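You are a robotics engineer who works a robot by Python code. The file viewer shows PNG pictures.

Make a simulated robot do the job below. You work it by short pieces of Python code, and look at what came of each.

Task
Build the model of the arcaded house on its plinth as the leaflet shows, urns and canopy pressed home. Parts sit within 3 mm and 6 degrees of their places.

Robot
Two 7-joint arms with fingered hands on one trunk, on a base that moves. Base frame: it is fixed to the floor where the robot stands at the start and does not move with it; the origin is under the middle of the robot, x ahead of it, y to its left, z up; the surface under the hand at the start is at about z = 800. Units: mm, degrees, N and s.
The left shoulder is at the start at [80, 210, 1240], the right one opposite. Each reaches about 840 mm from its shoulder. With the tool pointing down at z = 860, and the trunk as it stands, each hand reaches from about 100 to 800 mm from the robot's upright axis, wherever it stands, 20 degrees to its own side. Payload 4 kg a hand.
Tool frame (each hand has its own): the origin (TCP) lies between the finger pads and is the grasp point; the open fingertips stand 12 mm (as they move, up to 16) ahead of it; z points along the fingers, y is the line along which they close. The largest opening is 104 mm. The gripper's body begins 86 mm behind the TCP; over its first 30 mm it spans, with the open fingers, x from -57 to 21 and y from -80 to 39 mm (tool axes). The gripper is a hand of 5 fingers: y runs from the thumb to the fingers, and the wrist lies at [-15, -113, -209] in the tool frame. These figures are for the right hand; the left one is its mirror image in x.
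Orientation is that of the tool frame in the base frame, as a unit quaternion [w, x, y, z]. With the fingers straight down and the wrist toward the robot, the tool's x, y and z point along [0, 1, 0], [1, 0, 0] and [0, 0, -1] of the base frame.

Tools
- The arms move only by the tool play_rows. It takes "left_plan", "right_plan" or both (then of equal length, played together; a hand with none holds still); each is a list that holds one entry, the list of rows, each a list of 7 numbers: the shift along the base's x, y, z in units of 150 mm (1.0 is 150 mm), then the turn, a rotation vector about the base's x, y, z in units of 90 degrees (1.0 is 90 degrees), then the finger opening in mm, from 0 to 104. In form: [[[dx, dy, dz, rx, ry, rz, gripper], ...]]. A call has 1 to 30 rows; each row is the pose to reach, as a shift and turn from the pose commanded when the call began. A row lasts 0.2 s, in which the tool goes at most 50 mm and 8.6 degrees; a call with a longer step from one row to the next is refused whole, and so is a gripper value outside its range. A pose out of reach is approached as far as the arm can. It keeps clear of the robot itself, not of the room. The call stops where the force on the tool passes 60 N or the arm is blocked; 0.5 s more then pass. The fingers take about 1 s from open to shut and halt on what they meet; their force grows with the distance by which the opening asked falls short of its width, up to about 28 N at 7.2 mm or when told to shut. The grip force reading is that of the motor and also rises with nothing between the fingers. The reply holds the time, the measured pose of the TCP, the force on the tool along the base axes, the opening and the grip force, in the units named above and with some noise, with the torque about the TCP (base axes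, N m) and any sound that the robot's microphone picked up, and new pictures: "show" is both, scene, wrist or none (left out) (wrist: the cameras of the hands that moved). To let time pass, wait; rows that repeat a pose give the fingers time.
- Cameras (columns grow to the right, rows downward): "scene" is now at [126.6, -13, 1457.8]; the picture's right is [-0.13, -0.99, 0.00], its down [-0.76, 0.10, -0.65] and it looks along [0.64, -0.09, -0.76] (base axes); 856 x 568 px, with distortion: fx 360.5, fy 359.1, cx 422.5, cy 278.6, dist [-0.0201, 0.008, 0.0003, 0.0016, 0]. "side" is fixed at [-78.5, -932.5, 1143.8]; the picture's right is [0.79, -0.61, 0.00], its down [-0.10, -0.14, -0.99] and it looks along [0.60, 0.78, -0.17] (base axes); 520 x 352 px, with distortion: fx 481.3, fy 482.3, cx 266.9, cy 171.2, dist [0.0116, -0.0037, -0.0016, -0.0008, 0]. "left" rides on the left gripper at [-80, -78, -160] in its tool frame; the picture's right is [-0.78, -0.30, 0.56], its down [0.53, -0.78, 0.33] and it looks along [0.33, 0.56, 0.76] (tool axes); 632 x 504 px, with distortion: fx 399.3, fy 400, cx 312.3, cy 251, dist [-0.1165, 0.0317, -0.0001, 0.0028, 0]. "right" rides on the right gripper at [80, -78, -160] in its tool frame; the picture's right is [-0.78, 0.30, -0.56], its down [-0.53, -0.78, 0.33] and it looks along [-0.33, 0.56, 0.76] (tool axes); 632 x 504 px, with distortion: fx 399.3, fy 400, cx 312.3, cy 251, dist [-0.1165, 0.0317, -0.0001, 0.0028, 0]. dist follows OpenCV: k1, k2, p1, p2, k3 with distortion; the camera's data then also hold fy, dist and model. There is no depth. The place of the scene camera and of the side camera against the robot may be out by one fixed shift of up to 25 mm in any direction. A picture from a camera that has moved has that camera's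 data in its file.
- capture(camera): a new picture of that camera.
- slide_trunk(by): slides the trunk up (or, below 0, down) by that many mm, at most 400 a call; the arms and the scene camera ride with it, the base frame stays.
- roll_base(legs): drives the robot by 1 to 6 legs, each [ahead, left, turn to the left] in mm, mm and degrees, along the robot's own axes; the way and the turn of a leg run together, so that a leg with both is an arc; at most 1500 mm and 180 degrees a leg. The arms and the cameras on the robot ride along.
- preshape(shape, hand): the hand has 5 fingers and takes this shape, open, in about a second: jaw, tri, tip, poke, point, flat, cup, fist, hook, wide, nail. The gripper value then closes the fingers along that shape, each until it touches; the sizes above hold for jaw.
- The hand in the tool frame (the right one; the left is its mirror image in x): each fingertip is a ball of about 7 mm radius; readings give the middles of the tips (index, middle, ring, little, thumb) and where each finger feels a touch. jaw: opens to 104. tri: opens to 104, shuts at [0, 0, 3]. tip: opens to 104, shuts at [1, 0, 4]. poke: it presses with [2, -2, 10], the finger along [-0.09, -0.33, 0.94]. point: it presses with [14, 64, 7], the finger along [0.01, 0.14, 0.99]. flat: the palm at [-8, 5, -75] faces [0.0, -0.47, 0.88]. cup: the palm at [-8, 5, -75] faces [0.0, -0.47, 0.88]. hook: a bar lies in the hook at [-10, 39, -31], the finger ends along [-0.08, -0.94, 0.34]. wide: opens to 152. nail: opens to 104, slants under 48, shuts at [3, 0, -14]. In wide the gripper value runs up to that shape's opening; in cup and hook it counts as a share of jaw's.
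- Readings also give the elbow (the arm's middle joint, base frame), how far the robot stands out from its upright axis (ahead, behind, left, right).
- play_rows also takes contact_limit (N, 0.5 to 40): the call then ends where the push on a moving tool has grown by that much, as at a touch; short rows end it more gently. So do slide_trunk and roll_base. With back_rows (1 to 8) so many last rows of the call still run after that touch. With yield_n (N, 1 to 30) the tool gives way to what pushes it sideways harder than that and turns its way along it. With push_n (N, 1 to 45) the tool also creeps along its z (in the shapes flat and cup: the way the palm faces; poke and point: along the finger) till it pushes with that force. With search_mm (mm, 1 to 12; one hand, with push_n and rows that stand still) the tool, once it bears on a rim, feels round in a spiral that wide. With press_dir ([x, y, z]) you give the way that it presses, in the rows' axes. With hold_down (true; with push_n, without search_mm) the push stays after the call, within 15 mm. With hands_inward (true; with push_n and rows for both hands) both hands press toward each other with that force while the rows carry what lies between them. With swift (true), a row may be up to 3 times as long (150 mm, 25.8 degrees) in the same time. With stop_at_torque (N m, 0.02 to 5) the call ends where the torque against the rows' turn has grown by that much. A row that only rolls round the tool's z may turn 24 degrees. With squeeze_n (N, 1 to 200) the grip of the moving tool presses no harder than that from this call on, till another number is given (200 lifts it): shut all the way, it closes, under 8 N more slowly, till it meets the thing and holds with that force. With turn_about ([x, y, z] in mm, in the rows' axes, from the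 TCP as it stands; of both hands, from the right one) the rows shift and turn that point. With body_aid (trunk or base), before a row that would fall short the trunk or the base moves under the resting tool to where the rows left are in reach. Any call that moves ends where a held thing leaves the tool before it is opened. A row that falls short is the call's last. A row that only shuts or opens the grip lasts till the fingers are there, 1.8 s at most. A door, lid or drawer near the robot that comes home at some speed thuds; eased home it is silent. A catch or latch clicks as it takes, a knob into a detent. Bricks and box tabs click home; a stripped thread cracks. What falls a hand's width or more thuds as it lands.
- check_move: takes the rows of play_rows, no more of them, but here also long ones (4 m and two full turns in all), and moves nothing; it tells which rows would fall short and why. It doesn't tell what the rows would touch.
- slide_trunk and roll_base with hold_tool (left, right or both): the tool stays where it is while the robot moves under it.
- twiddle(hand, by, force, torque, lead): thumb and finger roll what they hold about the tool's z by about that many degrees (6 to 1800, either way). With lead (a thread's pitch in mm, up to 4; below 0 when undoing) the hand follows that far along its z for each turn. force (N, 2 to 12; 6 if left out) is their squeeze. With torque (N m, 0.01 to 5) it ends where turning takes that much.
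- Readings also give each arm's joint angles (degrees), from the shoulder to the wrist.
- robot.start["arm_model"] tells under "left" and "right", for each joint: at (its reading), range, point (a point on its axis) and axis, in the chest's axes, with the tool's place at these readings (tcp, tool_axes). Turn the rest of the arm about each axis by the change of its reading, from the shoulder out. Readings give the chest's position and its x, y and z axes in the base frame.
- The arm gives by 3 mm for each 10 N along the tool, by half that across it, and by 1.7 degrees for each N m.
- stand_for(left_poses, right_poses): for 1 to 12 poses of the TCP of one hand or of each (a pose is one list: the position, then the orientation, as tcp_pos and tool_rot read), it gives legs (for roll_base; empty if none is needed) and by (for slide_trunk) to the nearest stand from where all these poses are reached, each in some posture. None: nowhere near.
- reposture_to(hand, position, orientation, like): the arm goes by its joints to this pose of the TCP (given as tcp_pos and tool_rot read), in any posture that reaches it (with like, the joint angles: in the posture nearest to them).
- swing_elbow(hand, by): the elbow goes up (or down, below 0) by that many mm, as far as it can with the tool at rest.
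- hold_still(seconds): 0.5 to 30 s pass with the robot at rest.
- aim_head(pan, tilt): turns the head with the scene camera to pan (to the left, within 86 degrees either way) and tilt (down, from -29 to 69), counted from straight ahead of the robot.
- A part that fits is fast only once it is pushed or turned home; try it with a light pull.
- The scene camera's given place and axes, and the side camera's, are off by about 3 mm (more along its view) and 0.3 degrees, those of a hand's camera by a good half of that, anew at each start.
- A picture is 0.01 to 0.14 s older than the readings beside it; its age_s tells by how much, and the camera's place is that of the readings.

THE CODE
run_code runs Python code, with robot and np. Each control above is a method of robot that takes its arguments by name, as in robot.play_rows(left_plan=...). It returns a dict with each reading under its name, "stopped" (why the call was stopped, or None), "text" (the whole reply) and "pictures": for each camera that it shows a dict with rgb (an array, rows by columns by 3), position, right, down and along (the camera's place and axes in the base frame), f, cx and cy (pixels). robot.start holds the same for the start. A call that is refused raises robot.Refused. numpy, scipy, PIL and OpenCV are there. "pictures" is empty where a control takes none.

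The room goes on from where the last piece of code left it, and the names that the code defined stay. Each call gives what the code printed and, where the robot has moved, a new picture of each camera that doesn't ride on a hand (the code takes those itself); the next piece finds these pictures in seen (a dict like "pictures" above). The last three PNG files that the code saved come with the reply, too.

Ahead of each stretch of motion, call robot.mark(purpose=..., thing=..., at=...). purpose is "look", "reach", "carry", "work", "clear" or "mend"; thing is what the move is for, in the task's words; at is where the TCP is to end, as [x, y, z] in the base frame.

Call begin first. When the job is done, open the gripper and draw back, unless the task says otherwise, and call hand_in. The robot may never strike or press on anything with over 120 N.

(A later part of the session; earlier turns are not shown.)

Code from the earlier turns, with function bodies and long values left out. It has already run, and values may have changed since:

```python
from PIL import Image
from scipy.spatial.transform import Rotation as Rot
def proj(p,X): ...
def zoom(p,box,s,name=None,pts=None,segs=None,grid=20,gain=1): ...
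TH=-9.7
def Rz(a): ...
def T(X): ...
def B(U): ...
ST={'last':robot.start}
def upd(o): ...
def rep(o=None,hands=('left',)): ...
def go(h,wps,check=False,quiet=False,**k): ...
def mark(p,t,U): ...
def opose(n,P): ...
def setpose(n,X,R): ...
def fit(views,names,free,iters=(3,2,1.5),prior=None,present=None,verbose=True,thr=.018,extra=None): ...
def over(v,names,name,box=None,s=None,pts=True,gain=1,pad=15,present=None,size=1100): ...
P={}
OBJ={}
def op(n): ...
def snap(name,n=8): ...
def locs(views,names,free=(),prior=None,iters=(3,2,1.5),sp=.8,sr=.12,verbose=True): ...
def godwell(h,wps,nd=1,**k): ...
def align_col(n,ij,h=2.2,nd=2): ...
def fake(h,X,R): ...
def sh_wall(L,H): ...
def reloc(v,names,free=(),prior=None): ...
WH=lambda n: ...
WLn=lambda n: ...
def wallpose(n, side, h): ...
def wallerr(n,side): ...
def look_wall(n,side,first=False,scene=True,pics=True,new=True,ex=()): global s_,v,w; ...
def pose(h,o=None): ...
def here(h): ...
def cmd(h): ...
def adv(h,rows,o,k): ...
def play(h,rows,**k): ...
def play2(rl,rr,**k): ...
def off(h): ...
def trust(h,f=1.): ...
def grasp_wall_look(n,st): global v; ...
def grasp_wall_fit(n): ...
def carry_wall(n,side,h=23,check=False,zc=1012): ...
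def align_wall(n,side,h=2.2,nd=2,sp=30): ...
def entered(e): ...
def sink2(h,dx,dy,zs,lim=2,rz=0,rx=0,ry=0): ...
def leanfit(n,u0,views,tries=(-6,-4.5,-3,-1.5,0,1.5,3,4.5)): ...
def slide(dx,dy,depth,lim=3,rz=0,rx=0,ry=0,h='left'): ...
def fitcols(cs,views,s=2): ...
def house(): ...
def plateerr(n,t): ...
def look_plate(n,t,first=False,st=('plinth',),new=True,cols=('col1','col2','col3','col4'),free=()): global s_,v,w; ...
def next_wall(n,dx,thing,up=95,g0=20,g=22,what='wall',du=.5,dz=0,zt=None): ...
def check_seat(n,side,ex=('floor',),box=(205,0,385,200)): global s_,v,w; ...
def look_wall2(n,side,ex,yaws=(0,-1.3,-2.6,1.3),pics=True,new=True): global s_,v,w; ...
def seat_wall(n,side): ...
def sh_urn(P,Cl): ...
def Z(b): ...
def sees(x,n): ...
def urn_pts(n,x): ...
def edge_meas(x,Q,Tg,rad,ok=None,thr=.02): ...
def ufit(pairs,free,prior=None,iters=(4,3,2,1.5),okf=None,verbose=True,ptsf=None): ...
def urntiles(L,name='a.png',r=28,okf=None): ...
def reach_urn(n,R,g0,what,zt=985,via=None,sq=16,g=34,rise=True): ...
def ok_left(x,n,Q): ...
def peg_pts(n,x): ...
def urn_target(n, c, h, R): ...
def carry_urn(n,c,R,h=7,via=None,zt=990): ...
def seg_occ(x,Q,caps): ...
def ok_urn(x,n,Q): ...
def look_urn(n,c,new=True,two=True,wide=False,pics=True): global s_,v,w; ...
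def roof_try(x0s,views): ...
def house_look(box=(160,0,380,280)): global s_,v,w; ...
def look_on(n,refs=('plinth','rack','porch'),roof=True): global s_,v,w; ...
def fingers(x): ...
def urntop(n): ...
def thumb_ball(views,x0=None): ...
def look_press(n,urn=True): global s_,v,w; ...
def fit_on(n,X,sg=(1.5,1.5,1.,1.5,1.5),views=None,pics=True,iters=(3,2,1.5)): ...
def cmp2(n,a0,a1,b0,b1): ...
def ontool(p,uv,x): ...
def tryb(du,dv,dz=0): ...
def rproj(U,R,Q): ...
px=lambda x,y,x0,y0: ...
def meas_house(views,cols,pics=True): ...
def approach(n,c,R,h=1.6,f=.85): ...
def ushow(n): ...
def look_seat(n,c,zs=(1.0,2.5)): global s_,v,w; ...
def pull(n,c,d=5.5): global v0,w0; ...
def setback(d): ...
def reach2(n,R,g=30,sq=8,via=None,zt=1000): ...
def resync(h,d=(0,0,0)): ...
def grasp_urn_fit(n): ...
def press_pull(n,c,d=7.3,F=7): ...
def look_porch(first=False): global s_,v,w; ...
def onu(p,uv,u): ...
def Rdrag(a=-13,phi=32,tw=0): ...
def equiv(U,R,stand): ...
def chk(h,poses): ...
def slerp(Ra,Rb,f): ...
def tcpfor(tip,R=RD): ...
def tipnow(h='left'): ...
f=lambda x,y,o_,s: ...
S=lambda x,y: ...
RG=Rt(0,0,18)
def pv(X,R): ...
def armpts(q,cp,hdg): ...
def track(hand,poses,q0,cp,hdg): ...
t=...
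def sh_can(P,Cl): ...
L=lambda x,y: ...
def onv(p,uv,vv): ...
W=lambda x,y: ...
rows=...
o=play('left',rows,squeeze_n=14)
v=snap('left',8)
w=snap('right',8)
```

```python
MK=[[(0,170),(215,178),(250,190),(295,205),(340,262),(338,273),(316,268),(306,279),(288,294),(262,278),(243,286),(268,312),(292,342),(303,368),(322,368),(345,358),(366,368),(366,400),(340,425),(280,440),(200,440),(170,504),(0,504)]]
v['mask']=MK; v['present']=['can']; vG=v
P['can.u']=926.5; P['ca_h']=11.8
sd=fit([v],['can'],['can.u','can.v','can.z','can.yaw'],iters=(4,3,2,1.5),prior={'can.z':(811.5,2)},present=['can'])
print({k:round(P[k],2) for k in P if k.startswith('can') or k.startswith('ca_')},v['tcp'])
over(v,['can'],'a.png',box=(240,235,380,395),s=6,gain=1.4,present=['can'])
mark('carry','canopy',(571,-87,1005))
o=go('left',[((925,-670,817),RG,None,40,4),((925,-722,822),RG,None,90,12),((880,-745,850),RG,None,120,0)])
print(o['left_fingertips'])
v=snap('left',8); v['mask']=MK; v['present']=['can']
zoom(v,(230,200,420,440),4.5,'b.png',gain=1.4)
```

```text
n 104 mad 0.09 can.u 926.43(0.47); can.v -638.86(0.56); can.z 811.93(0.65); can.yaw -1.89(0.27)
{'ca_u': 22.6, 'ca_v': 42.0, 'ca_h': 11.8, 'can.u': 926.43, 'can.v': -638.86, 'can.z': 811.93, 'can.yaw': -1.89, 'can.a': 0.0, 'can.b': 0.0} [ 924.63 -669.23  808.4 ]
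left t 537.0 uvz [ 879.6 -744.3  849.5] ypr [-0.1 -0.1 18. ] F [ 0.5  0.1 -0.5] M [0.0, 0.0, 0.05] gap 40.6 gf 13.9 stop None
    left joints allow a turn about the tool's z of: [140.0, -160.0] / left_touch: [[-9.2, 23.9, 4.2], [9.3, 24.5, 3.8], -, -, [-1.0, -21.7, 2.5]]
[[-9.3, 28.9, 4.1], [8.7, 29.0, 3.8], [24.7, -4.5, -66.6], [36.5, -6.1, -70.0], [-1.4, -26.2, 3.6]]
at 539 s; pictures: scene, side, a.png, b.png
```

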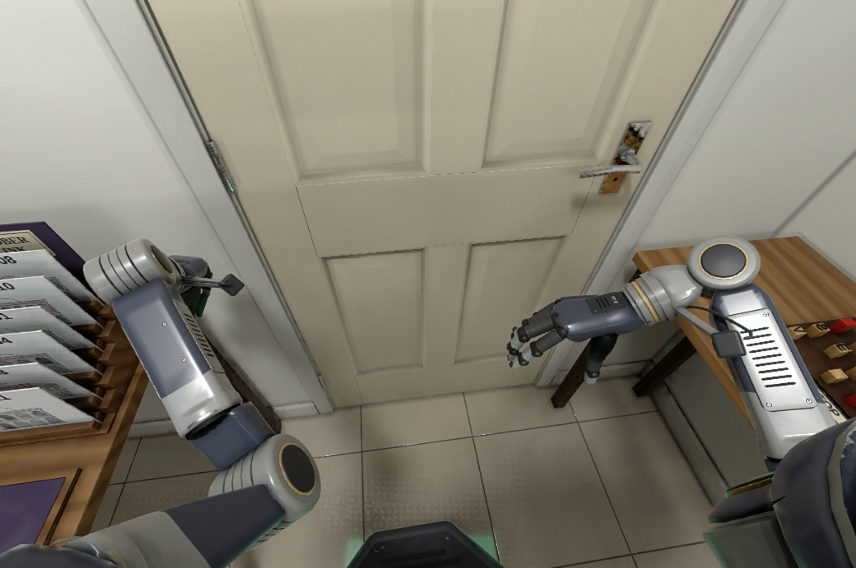

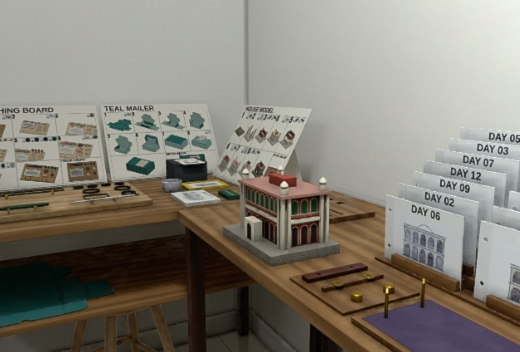

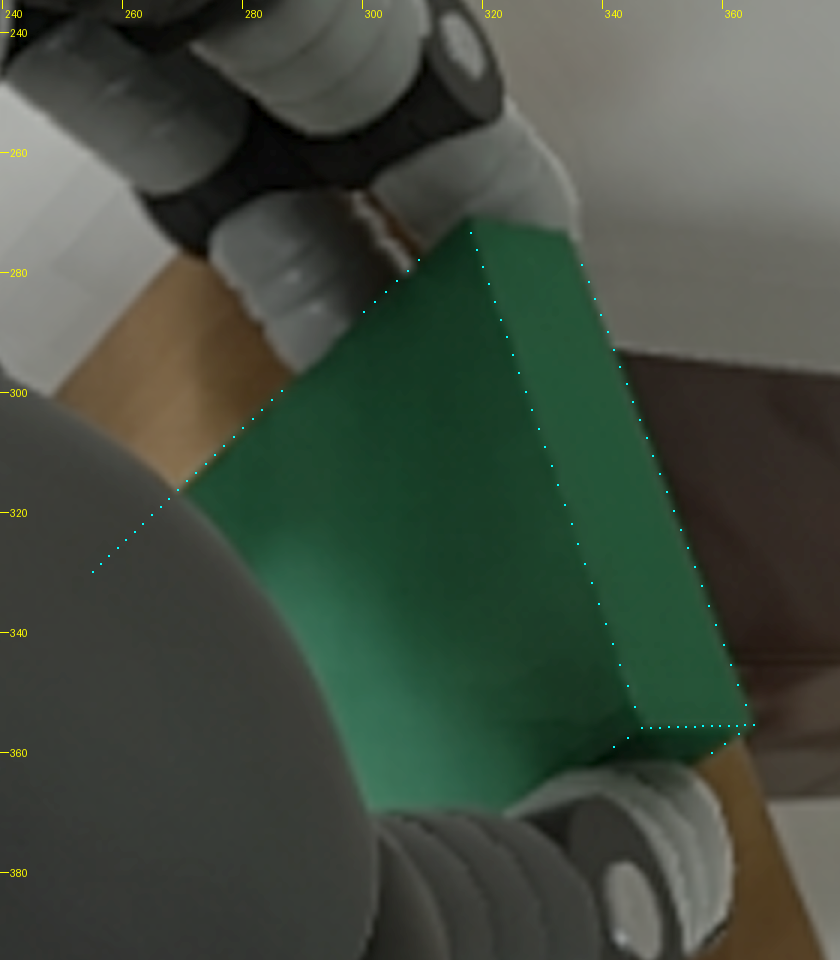

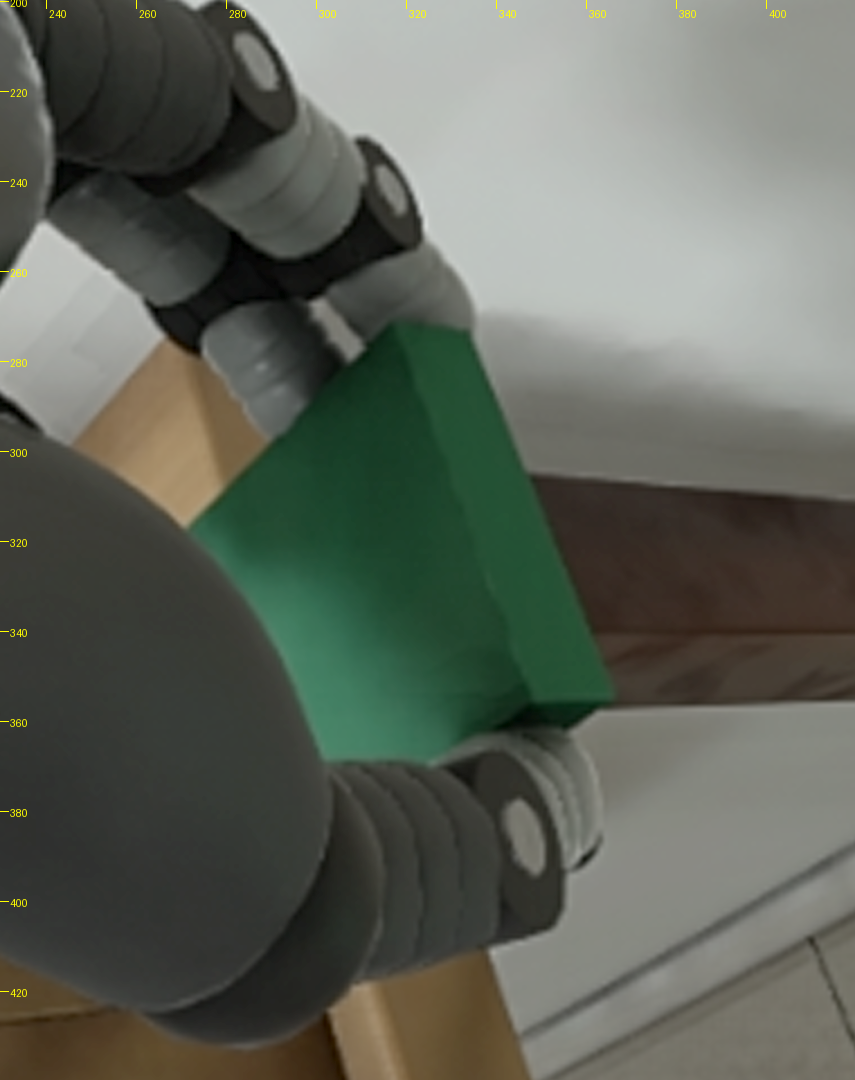

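```python
def can_in_tool(v):
    Xc=np.array([P['can.u'],P['can.v'],P['can.z']]); return v['Rt'].T@(Xc-v['tcp'])
X1=v['tcp']+np.array([1.8,30.4,3.5]); setpose('can',X1,Rz(-1.9))
sd=fit([v],['can'],['can.u','can.v','can.z','can.yaw','can.a','can.b'],iters=(3,2,1.5),prior={'can.z':(X1[2],1),'can.a':(0,2),'can.b':(0,2)},present=['can'])
print(np.array([P['can.u'],P['can.v'],P['can.z']])-v['tcp'])
o=upd(robot.slide_trunk(by=124)); print(o['stopped'],T(o['chest position']))
resync('left'); resync('right')
cpT=T(o['chest position'])
C=np.array([cpT[0]+316,cpT[1]+13,1012.])
print(chk('left',[(cmd('left')[0]+(C-cmd('left')[0])*s,RG) for s in (.25,.5,.75,1)])[:60])
o=go('left',[(C,RG,None,220,0)])
print(o['left_joint angles'],T(o['left_elbow']),o['stands out'])
v=snap('left',6); v['mask']=MK; v['present']=['can']
zoom(v,(230,200,420,440),4.5,'b.png',gain=1.4)
```

```text
n 103 mad 0.13 can.u 880.65(0.63); can.v -714.79(0.67); can.z 853.71(0.89); can.yaw -0.68(0.45); can.a -0.45(0.56); can.b -0.00(0.58)
[ 0.58 29.88  3.78]
None [  323.13 -1089.13  1289.4 ]
every row is in reach
left fingertips at the last pose, as n
left t 546.1 uvz [  638.7 -1076.8  1013. ] ypr [ 0.3  0.1 18.2] F [0.8 0.1 0.8] M [-0.02, 0.02, 0.02] gap 40.4 gf 13.7 stop None
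    left joints allow a turn about the tool's z of: [50.0, -160.0] / left_touch: [[-9.3, 25.6, 3.7], [9.5, 24.4, 4.2], -, -, [-1.5, -20.4, 2.7]]
[-78.1, 18.3, 16.0, 115.4, -52.5, -115.7, 25.0] [ 410.91 -954.   1000.7 ] [413.0, 270.0, 285.0, 484.0]
at 547 s; pictures: scene, side, b.png
```

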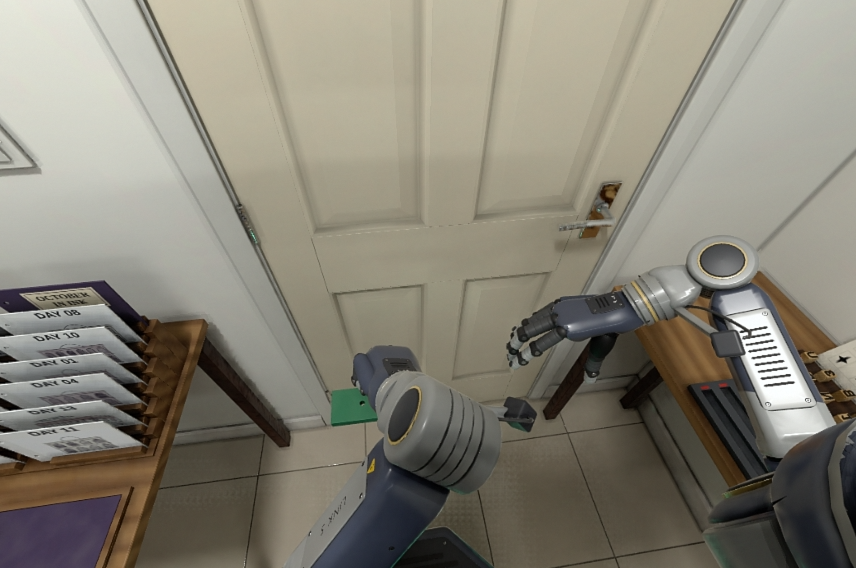

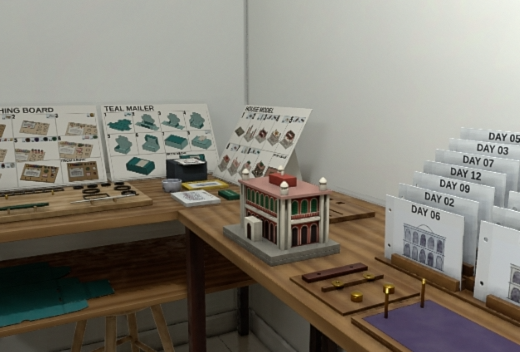

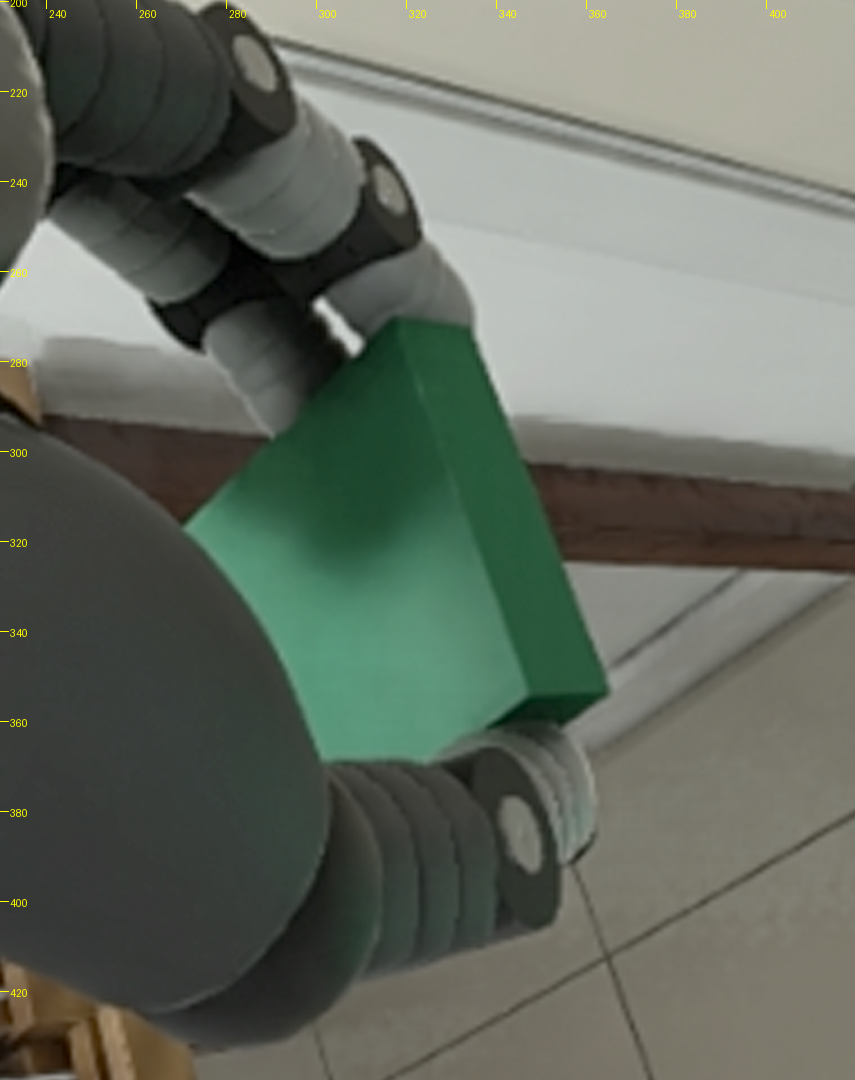

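```python
o=ST['last']; cpT=T(o['chest position']); hd0=o['robot x, y, heading'][2]-TH; print(cpT,hd0)
pts_=[cpT[:2],np.array([150,-715.]),np.array([225,-100.])]
Q=Rz(hd0)[:2,:2].T
legs=[[float(x) for x in np.r_[Q@(b-a),0]] for a,b in zip(pts_[:-1],pts_[1:])]; print(legs)
mark('carry','canopy',(541,-87,1012))
o=upd(robot.roll_base(legs=legs)); print(o['stopped'],T(o['chest position']),o['robot x, y, heading'])
resync('left'); resync('right'); rep(o,('left','right'))
v=snap('left',8); w=snap('right',8); s_=snap('scene',8)
Image.fromarray(v['rgb']).save('a.png'); Image.fromarray(w['rgb']).save('b.png')
```

```text
[  322.33 -1090.38  1289.  ] 0.5999999999999996
[[-168.3852740799484, 377.16418447657514, 0.0], [81.43603493390455, 614.1808953510715, 0.0]]
None [ 224.29 -115.66 1288.3 ] [200.1, -150.8, -8.8]
left t 553.5 uvz [ 539.7  -98.6 1012.4] ypr [ 1.   0.1 18.1] F [-0.5 -0.1 -0.2] M [0.01, -0.01, -0.01] gap 40.4 gf 13.7 stop None
right t 553.5 uvz [ 558.9 -344.7 1015.1] ypr [76.  14.2 15.2] F [ 0.8 -0.2 -0.4] M [0.01, -0.03, 0.03] gap 97.6 gf 0.1 stop None
    left_touch: [[-9.5, 25.3, 3.7], [8.6, 25.3, 4.7], -, -, [-0.5, -20.6, 3.0]]
at 558 s; pictures: scene, side, a.png, b.png
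```

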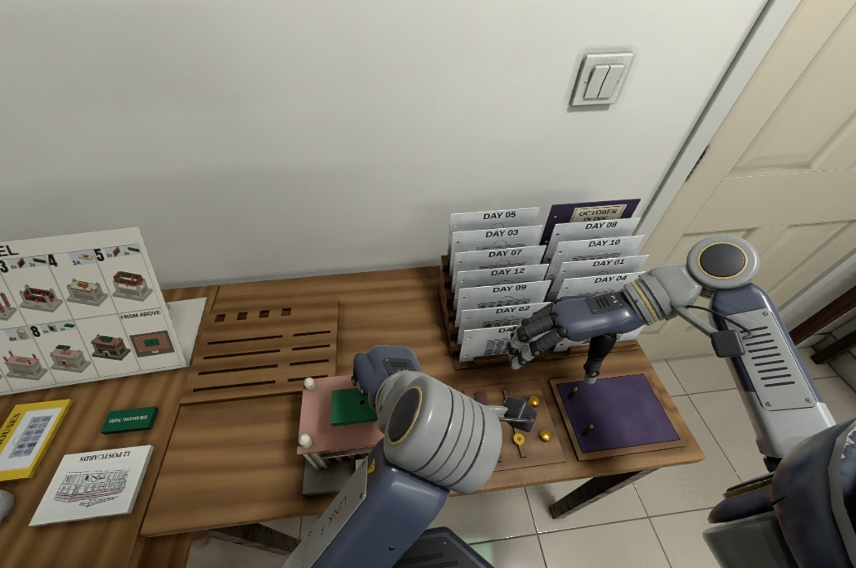

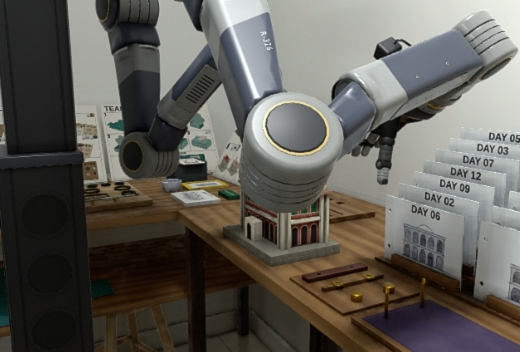

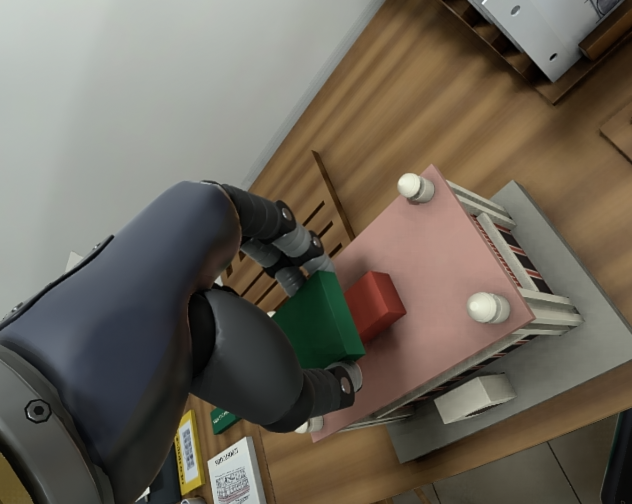

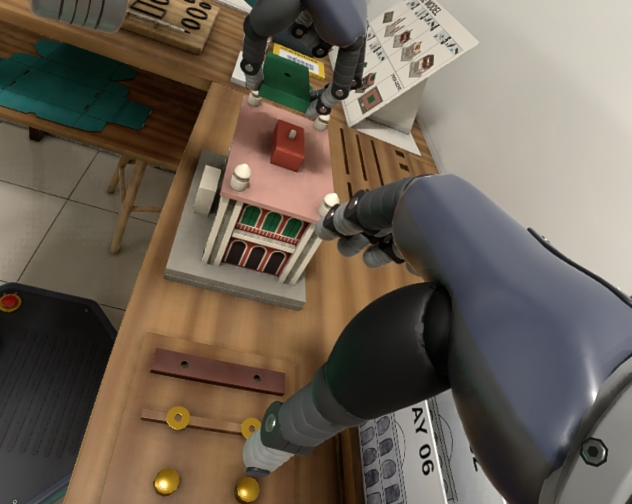

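```python
print({k:round(P[k],2) for k in P if k.split('.')[0] in ('roof','plinth','uA','uB','uC','uD') or k.startswith(('ro_','rf','r_','bl','pg','peg'))})
print([k for k in P if '.' not in k and not k.startswith('v')])
HN=['plinth','roof','uA','uB','uC','uD','porch']
setpose('can',v['tcp']+Rz(1)@np.array([0.6,29.9,3.8]),Rz(0.3))
allp=[n for n in OBJ if n not in ('rack',)]
for x in (v,w,s_): x['present']=allp
v['mask']=MK
over(v,HN+['can'],'a.png',box=(250,150,632,480),s=3,present=allp)
over(w,HN+['can'],'b.png',box=(150,30,380,320),s=3.6,present=allp)
over(s_,HN+['can'],'c.png',box=(280,350,420,510),s=6,present=allp)
```

```text
{'pegH': 17, 'pegr': 2.9, 'rf_u': 59.05, 'rf_v': 99.25, 'rf_t': 5.52, 'plinth.u': 571.22, 'plinth.v': -59.96, 'plinth.z': 819.25, 'plinth.yaw': -0.03, 'plinth.a': 0.0, 'plinth.b': 0.0, 'roof.u': 572.08, 'roof.v': -60.39, 'roof.z': 927.05, 'roof.yaw': 0.21, 'roof.a': 0.14, 'roof.b': 0.11, 'uA.u': 524.75, 'uA.v': 25.25, 'uA.z': 928.37, 'uA.yaw': -15.15, 'uA.a': -0.14, 'uA.b': -0.74, 'uB.u': 615.73, 'uB.v': 25.93, 'uB.z': 931.97, 'uB.yaw': -24.26, 'uB.a': -0.36, 'uB.b': -0.95, 'uC.u': 616.2, 'uC.v': -144.12, 'uC.z': 930.83, 'uC.yaw': 0.09, 'uC.a': 0.03, 'uC.b': -1.22, 'uD.u': 525.88, 'uD.v': -145.46, 'uD.z': 931.19, 'uD.yaw': 0.05, 'uD.a': 0.97, 'uD.b': -0.67, 'pg_r': 2.86, 'pg_z1': 14.36, 'pg_z2': 15.93, 'pg_r2': 2.0}
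['table', 'su', 'sv', 'sh', 'sd', 'pl_u0', 'pl_u1', 'pl_w', 'pl_h', 'ps_u0', 'ps_u1', 'ps_w', 'ca', 'cg', 'cc', 'cH', 'pegH', 'pegr', 'wt', 'wL', 'wS', 'wH1', 'wH2', 'rk_h', 'rk_u', 'rk_v', 'rf_u', 'rf_v', 'rf_t', 'rb_u', 'rb_v', 'rb_h', 'rh_u', 'rh_v', 'rh_r', 'rp_r', 'fl_u', 'fl_v', 'fl_nu', 'fl_nv', 'fl_t', 'fb_u', 'fb_v', 'fb_h', 'po_u', 'po_v', 'po_h', 'wstr', 'ub_r', 'ub_h', 'uh_z0', 'uh_r0', 'uh_z1', 'uh_r1', 'uh_z2', 'uh_r2', 'uh_z3', 'uh_r3', 'pg_r', 'pg_z1', 'pg_z2', 'pg_r2', 'ca_u', 'ca_v', 'ca_h']
at 558 s; pictures: a.png, b.png, c.png
```

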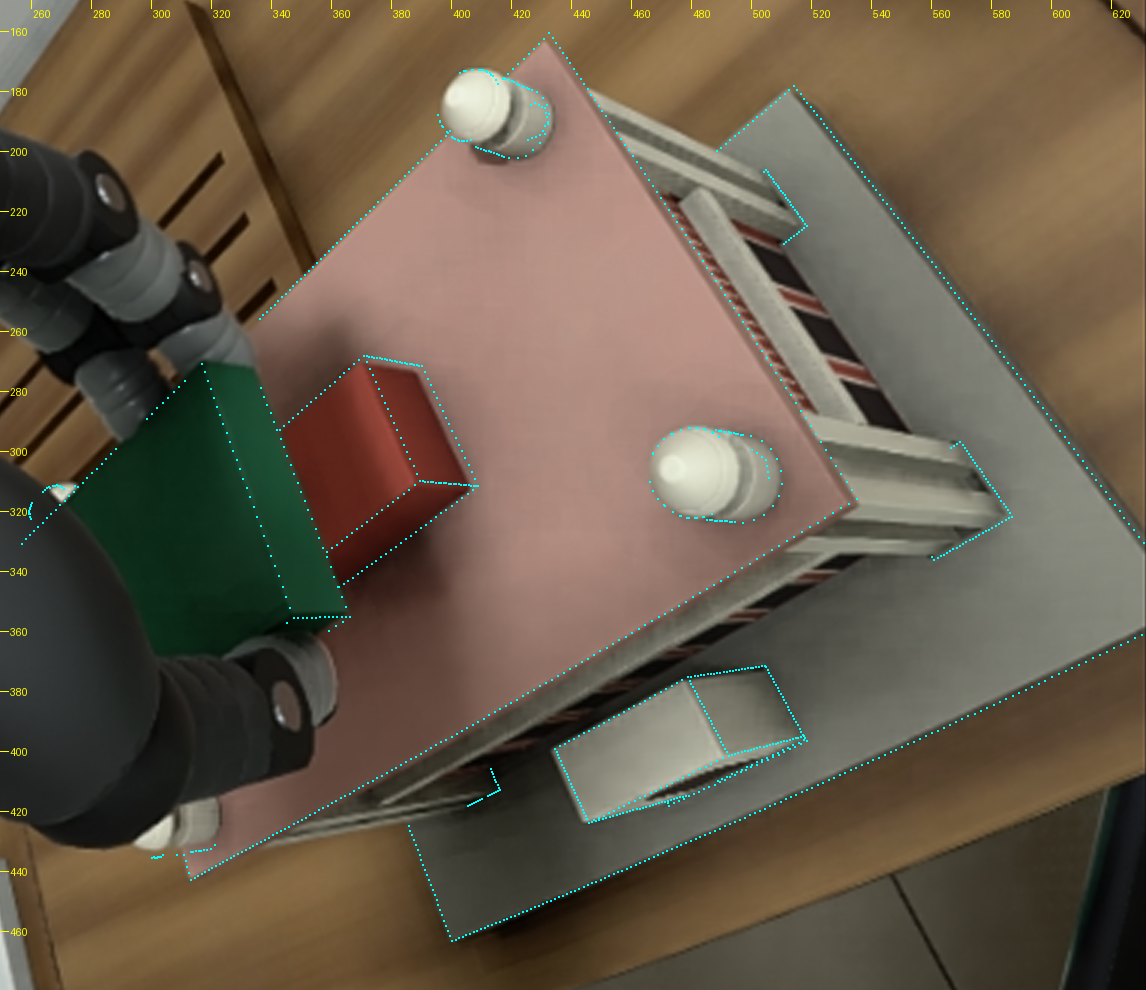

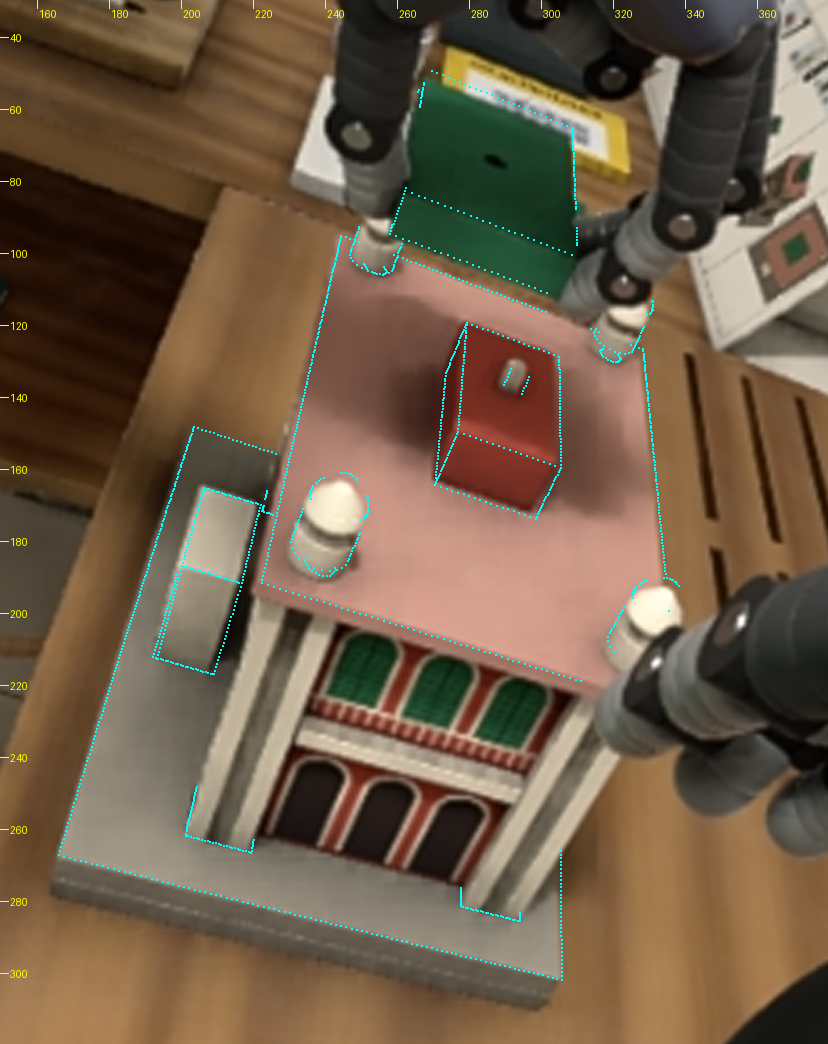

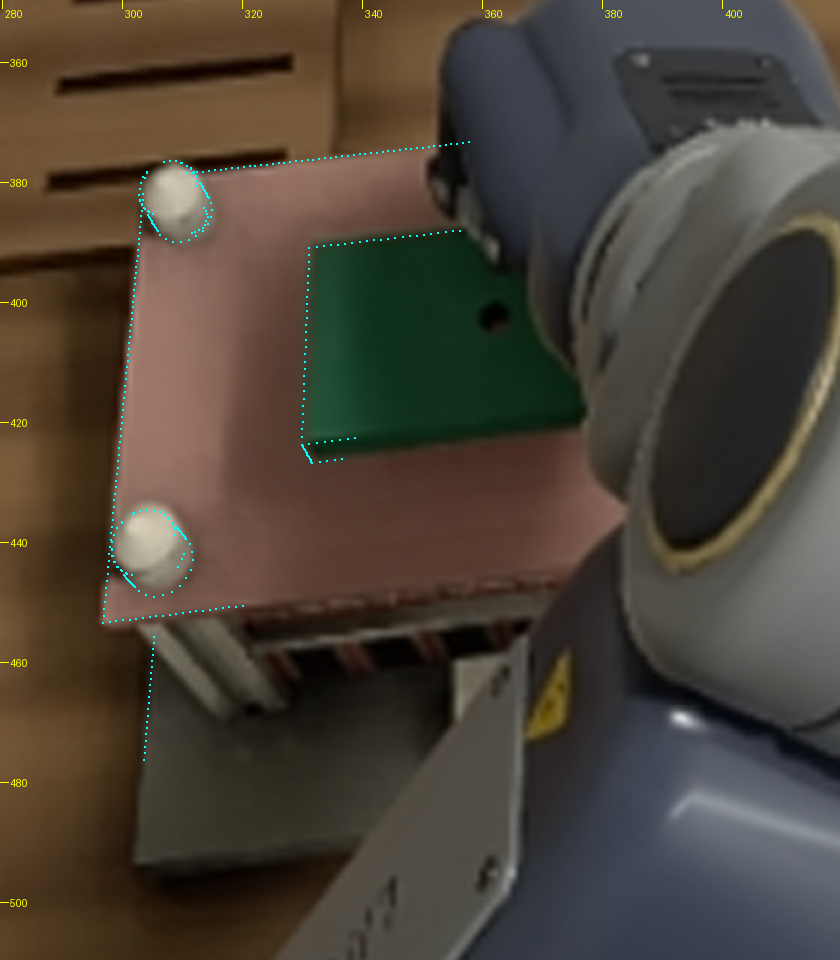

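```python
CF=['can.u','can.v','can.z','can.yaw','can.a','can.b']
print({k:round(P[k],2) for k in ('rb_u','rb_v','rb_h','rp_r','rf_t')})
locs([v,w,s_],['plinth','roof','porch','can'],free=['roof.u','roof.v','roof.yaw']+CF+['ca_u','ca_v','ca_h'],prior={'ca_u':(22.6,.5),'ca_v':(42,.7),'ca_h':(11.8,.4),'can.a':(0,2),'can.b':(0,2)},sp=1.2,sr=.15)
def canpose():
    r=opose('can',P); return r
print(canpose())
Xc=np.array([P['can.u'],P['can.v'],P['can.z']]); print('can-tcp',Xc-v['tcp'])
Xr=np.array([P['roof.u'],P['roof.v'],P['roof.z']])
ring=lambda C,r:[C+[r*np.cos(a),r*np.sin(a),0] for a in np.linspace(0,2*np.pi,12,endpoint=False)]
I1=zoom(w,(272,60,302,90),16,None,pts=ring(Xc,3.3),gain=1.8,grid=10)
I2=zoom(s_,(347,388,377,418),16,None,pts=ring(Xc,3.3),gain=1.8,grid=10)
I3=zoom(w,(278,118,308,148),16,None,pts=ring(Xr+[0,0,P['rb_h']],3.)+[Xr+[0,0,P['rb_h']+10]],gain=1.3,grid=10)
Image.fromarray(np.hstack([np.array(I) for I in (I1,I2,I3)])).save('c.png')
over(v,['roof','can'],'a.png',box=(255,250,420,380),s=6,present=allp,gain=1.4)
over(w,['roof','can'],'b.png',box=(235,40,335,180),s=7,present=allp,gain=1.4)
```

```text
{'rb_u': 16, 'rb_v': 32, 'rb_h': 19.65, 'rp_r': 3, 'rf_t': 5.52}
roof.u 571.76(0.13); roof.v -59.83(0.16); roof.yaw -0.02(0.07); can.u 542.01(0.24); can.v -68.39(0.33); can.z 1014.85(0.23); can.yaw -0.25(0.29); can.a -0.11(0.36); can.b -1.03(0.20); ca_u 22.69(0.16); ca_v 42.14(0.24); ca_h 11.99(0.12) | n [645, 570, 118] mad [0.25, 0.18, 0.14]
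   left tcp [ 540.09  -99.51 1012.81] shift [-0.42 -1.09  0.21] vs raw [-0.38 -1.15  0.22] ypr [ 0.86  0.04 18.12]
   right tcp [ 558.88 -343.84 1014.76] shift [ 0.79  0.38 -0.66] vs raw [ 0.74  0.19 -0.64] ypr [75.78 14.28 15.1 ]
(array([ 542.01,  -68.39, 1014.85]), array([[ 1.  ,  0.  , -0.  ],
       [-0.  ,  1.  ,  0.02],
       [ 0.  , -0.02,  1.  ]]))
can-tcp [ 1.92 31.11  2.04]
at 558 s; pictures: c.png, a.png, b.png
```

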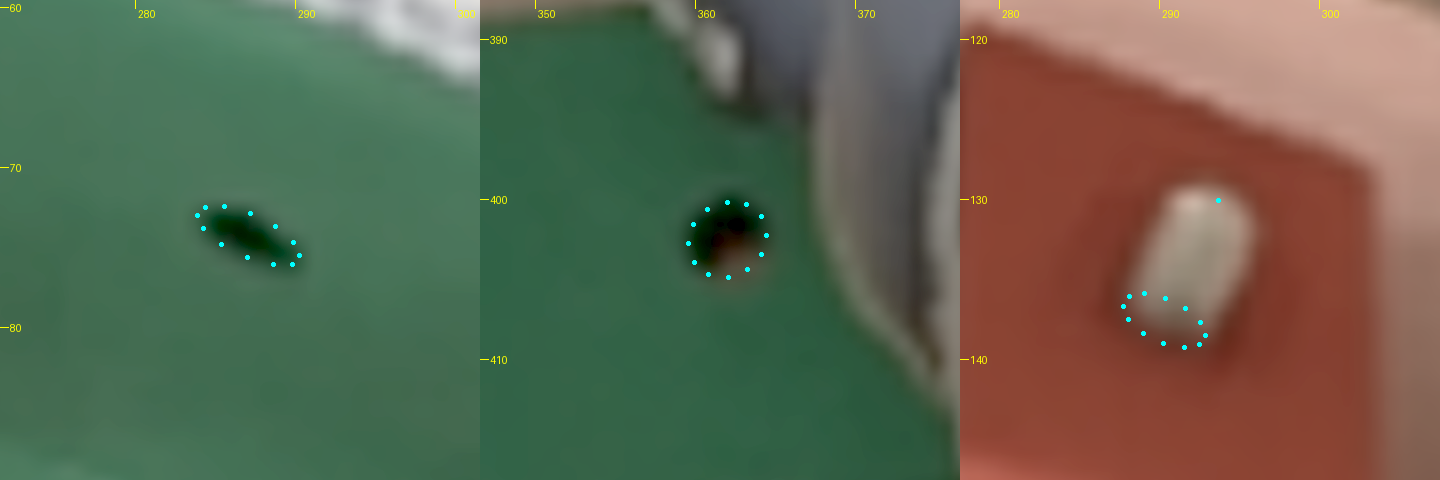

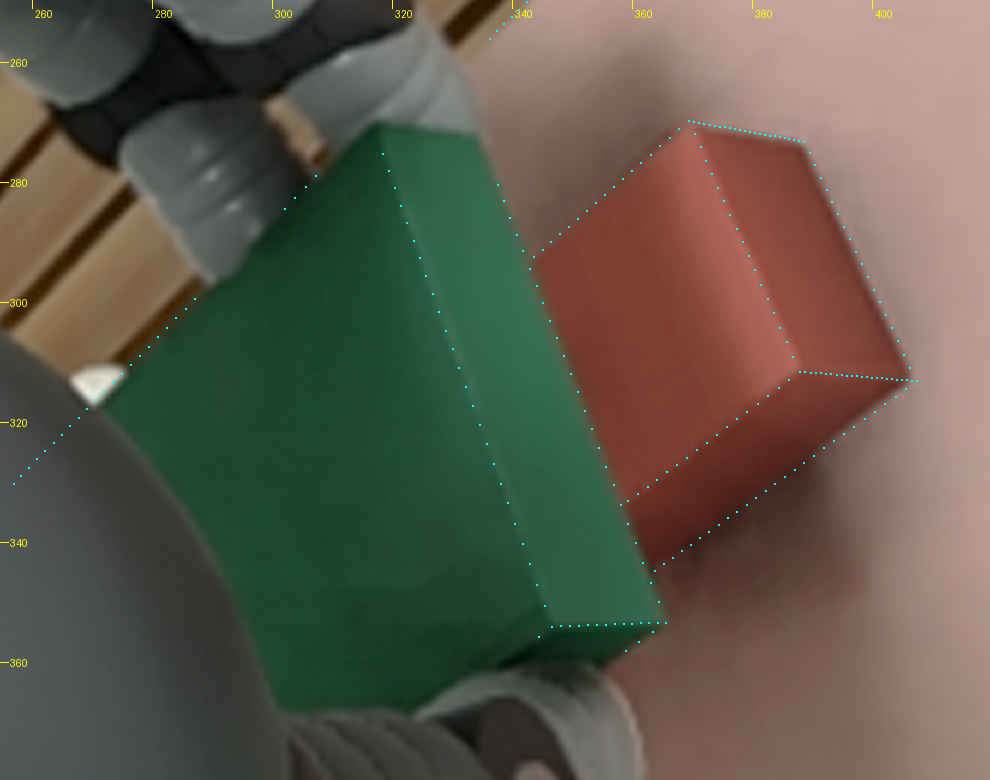

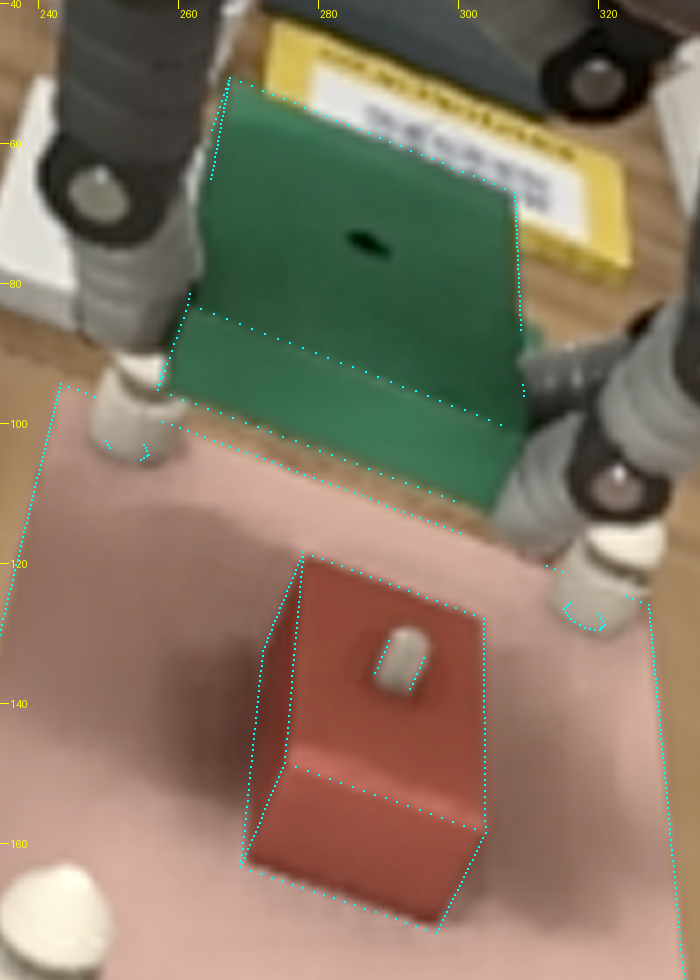

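```python
def can_step(v,Xt,yaw=0.,level=True):
    Xc,Rc=opose('can',P); dR=(Rz(yaw)@Rc.T) if level else np.eye(3)
    Xn=np.array(Xt)+dR@(v['tcp']-Xc); rv=np.degrees(Rot.from_matrix(dR).as_rotvec())
    return Xn-v['tcp'],rv
peg=np.array([P['roof.u'],P['roof.v']])
d,rv=can_step(v,[peg[0],peg[1],973.0]); print(d,rv)
X0,R0c=cmd('left'); Rn=Rot.from_rotvec(np.radians(B(rv))).as_matrix()@R0c
Xc0,Rc0=opose('can',P); CT=(v['Rt'].T@(Xc0-v['tcp']),v['Rt'].T@Rc0)
mark('carry','canopy',X0+d-[0,0,13])
o=godwell('left',[(X0+d+[0,0,14],Rn,None,90,12),(X0+d,Rn,None,40,0)],1)
print(o['left_joint angles'])
def look_can(n=8,free_roof=True,show=True):
    global v,w,s_,CT
    v=snap('left',n); w=snap('right',n); s_=snap('scene',n)
    for x in (v,w,s_): x['present']=allp
    v['mask']=MK
    setpose('can',v['tcp']+v['Rt']@CT[0],v['Rt']@CT[1])
    pr={k:(P[k],s) for k,s in zip(CF,(1.5,1.5,1.5,1.5,1.,1.))}
    locs([v,w,s_],['plinth','roof','porch','can'],free=['roof.u','roof.v','roof.yaw']+CF,prior=pr,sp=1.2,sr=.15)
    Xc,Rc=opose('can',P); CT=(v['Rt'].T@(Xc-v['tcp']),v['Rt'].T@Rc)
    Xr,Rr=opose('roof',P); pg=Xr+Rr@[0,0,P['rb_h']]; hb=Xc+Rc@[0,0,-P['ca_h']]
    print('hole bottom - peg foot',np.round(hb-pg,2),'in tool',np.round(CT[0],2))
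    if show:
        over(v,['roof','can'],'a.png',box=(255,245,420,385),s=6,present=allp,gain=1.4)
        c=proj(w,Xc)[0]; I1=zoom(w,(c[0]-45,c[1]-35,c[0]+45,c[1]+65),7,None,pts=ring(Xc,3.3),gain=1.6,grid=10)
        c=proj(s_,Xc)[0]; I2=zoom(s_,(c[0]-25,c[1]-25,c[0]+25,c[1]+25),14,None,pts=ring(Xc,3.3),gain=1.8,grid=10)
        Image.fromarray(np.hstack([np.array(I1)[:700],np.array(I2)[:700]])).save('b.png')
    return hb-pg
e=look_can()
zoom(s_,(0,300,190,390),6,'c.png')
```

```text
[ 29.88   8.59 -42.4 ] [1.03 0.11 0.25]
left t 559.5 uvz [570.6 -89.8 971.3] ypr [ 1.1 -0.1 19.2] F [ 0.6 -0.1 -1.6] M [-0.02, -0.01, 0.03] gap 39.7 gf 14.1 stop None
    left joints allow a turn about the tool's z of: [80.0, -160.0] / left_touch: [[-8.7, 25.2, 4.2], [8.9, 25.4, 4.1], -, -, [-0.3, -21.3, 2.3]]
[-74.3, 14.0, 18.7, 110.0, -47.2, -106.6, 28.2]
roof.u 571.59(0.12); roof.v -59.62(0.16); roof.yaw -0.05(0.07); can.u 573.16(0.24); can.v -59.43(0.33); can.z 973.69(0.28); can.yaw 0.17(0.20); can.a 0.27(0.31); can.b 0.73(0.20) | n [624, 471, 102] mad [0.27, 0.18, 0.16]
   left tcp [571.56 -90.43 970.68] shift [ 0.96 -0.39  0.08] vs raw [ 0.78 -0.07 -0.52] ypr [ 0.96 -0.15 19.1 ]
   right tcp [ 558.95 -343.21 1014.43] shift [ 0.07  0.63 -0.33] vs raw [ 0.78  0.37 -0.98] ypr [75.76 14.22 15.13]
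hole bottom - peg foot [ 1.46  0.38 15.  ] in tool [30.25  2.11  7.28]
at 564 s; pictures: scene, side, a.png, b.png, c.png
```

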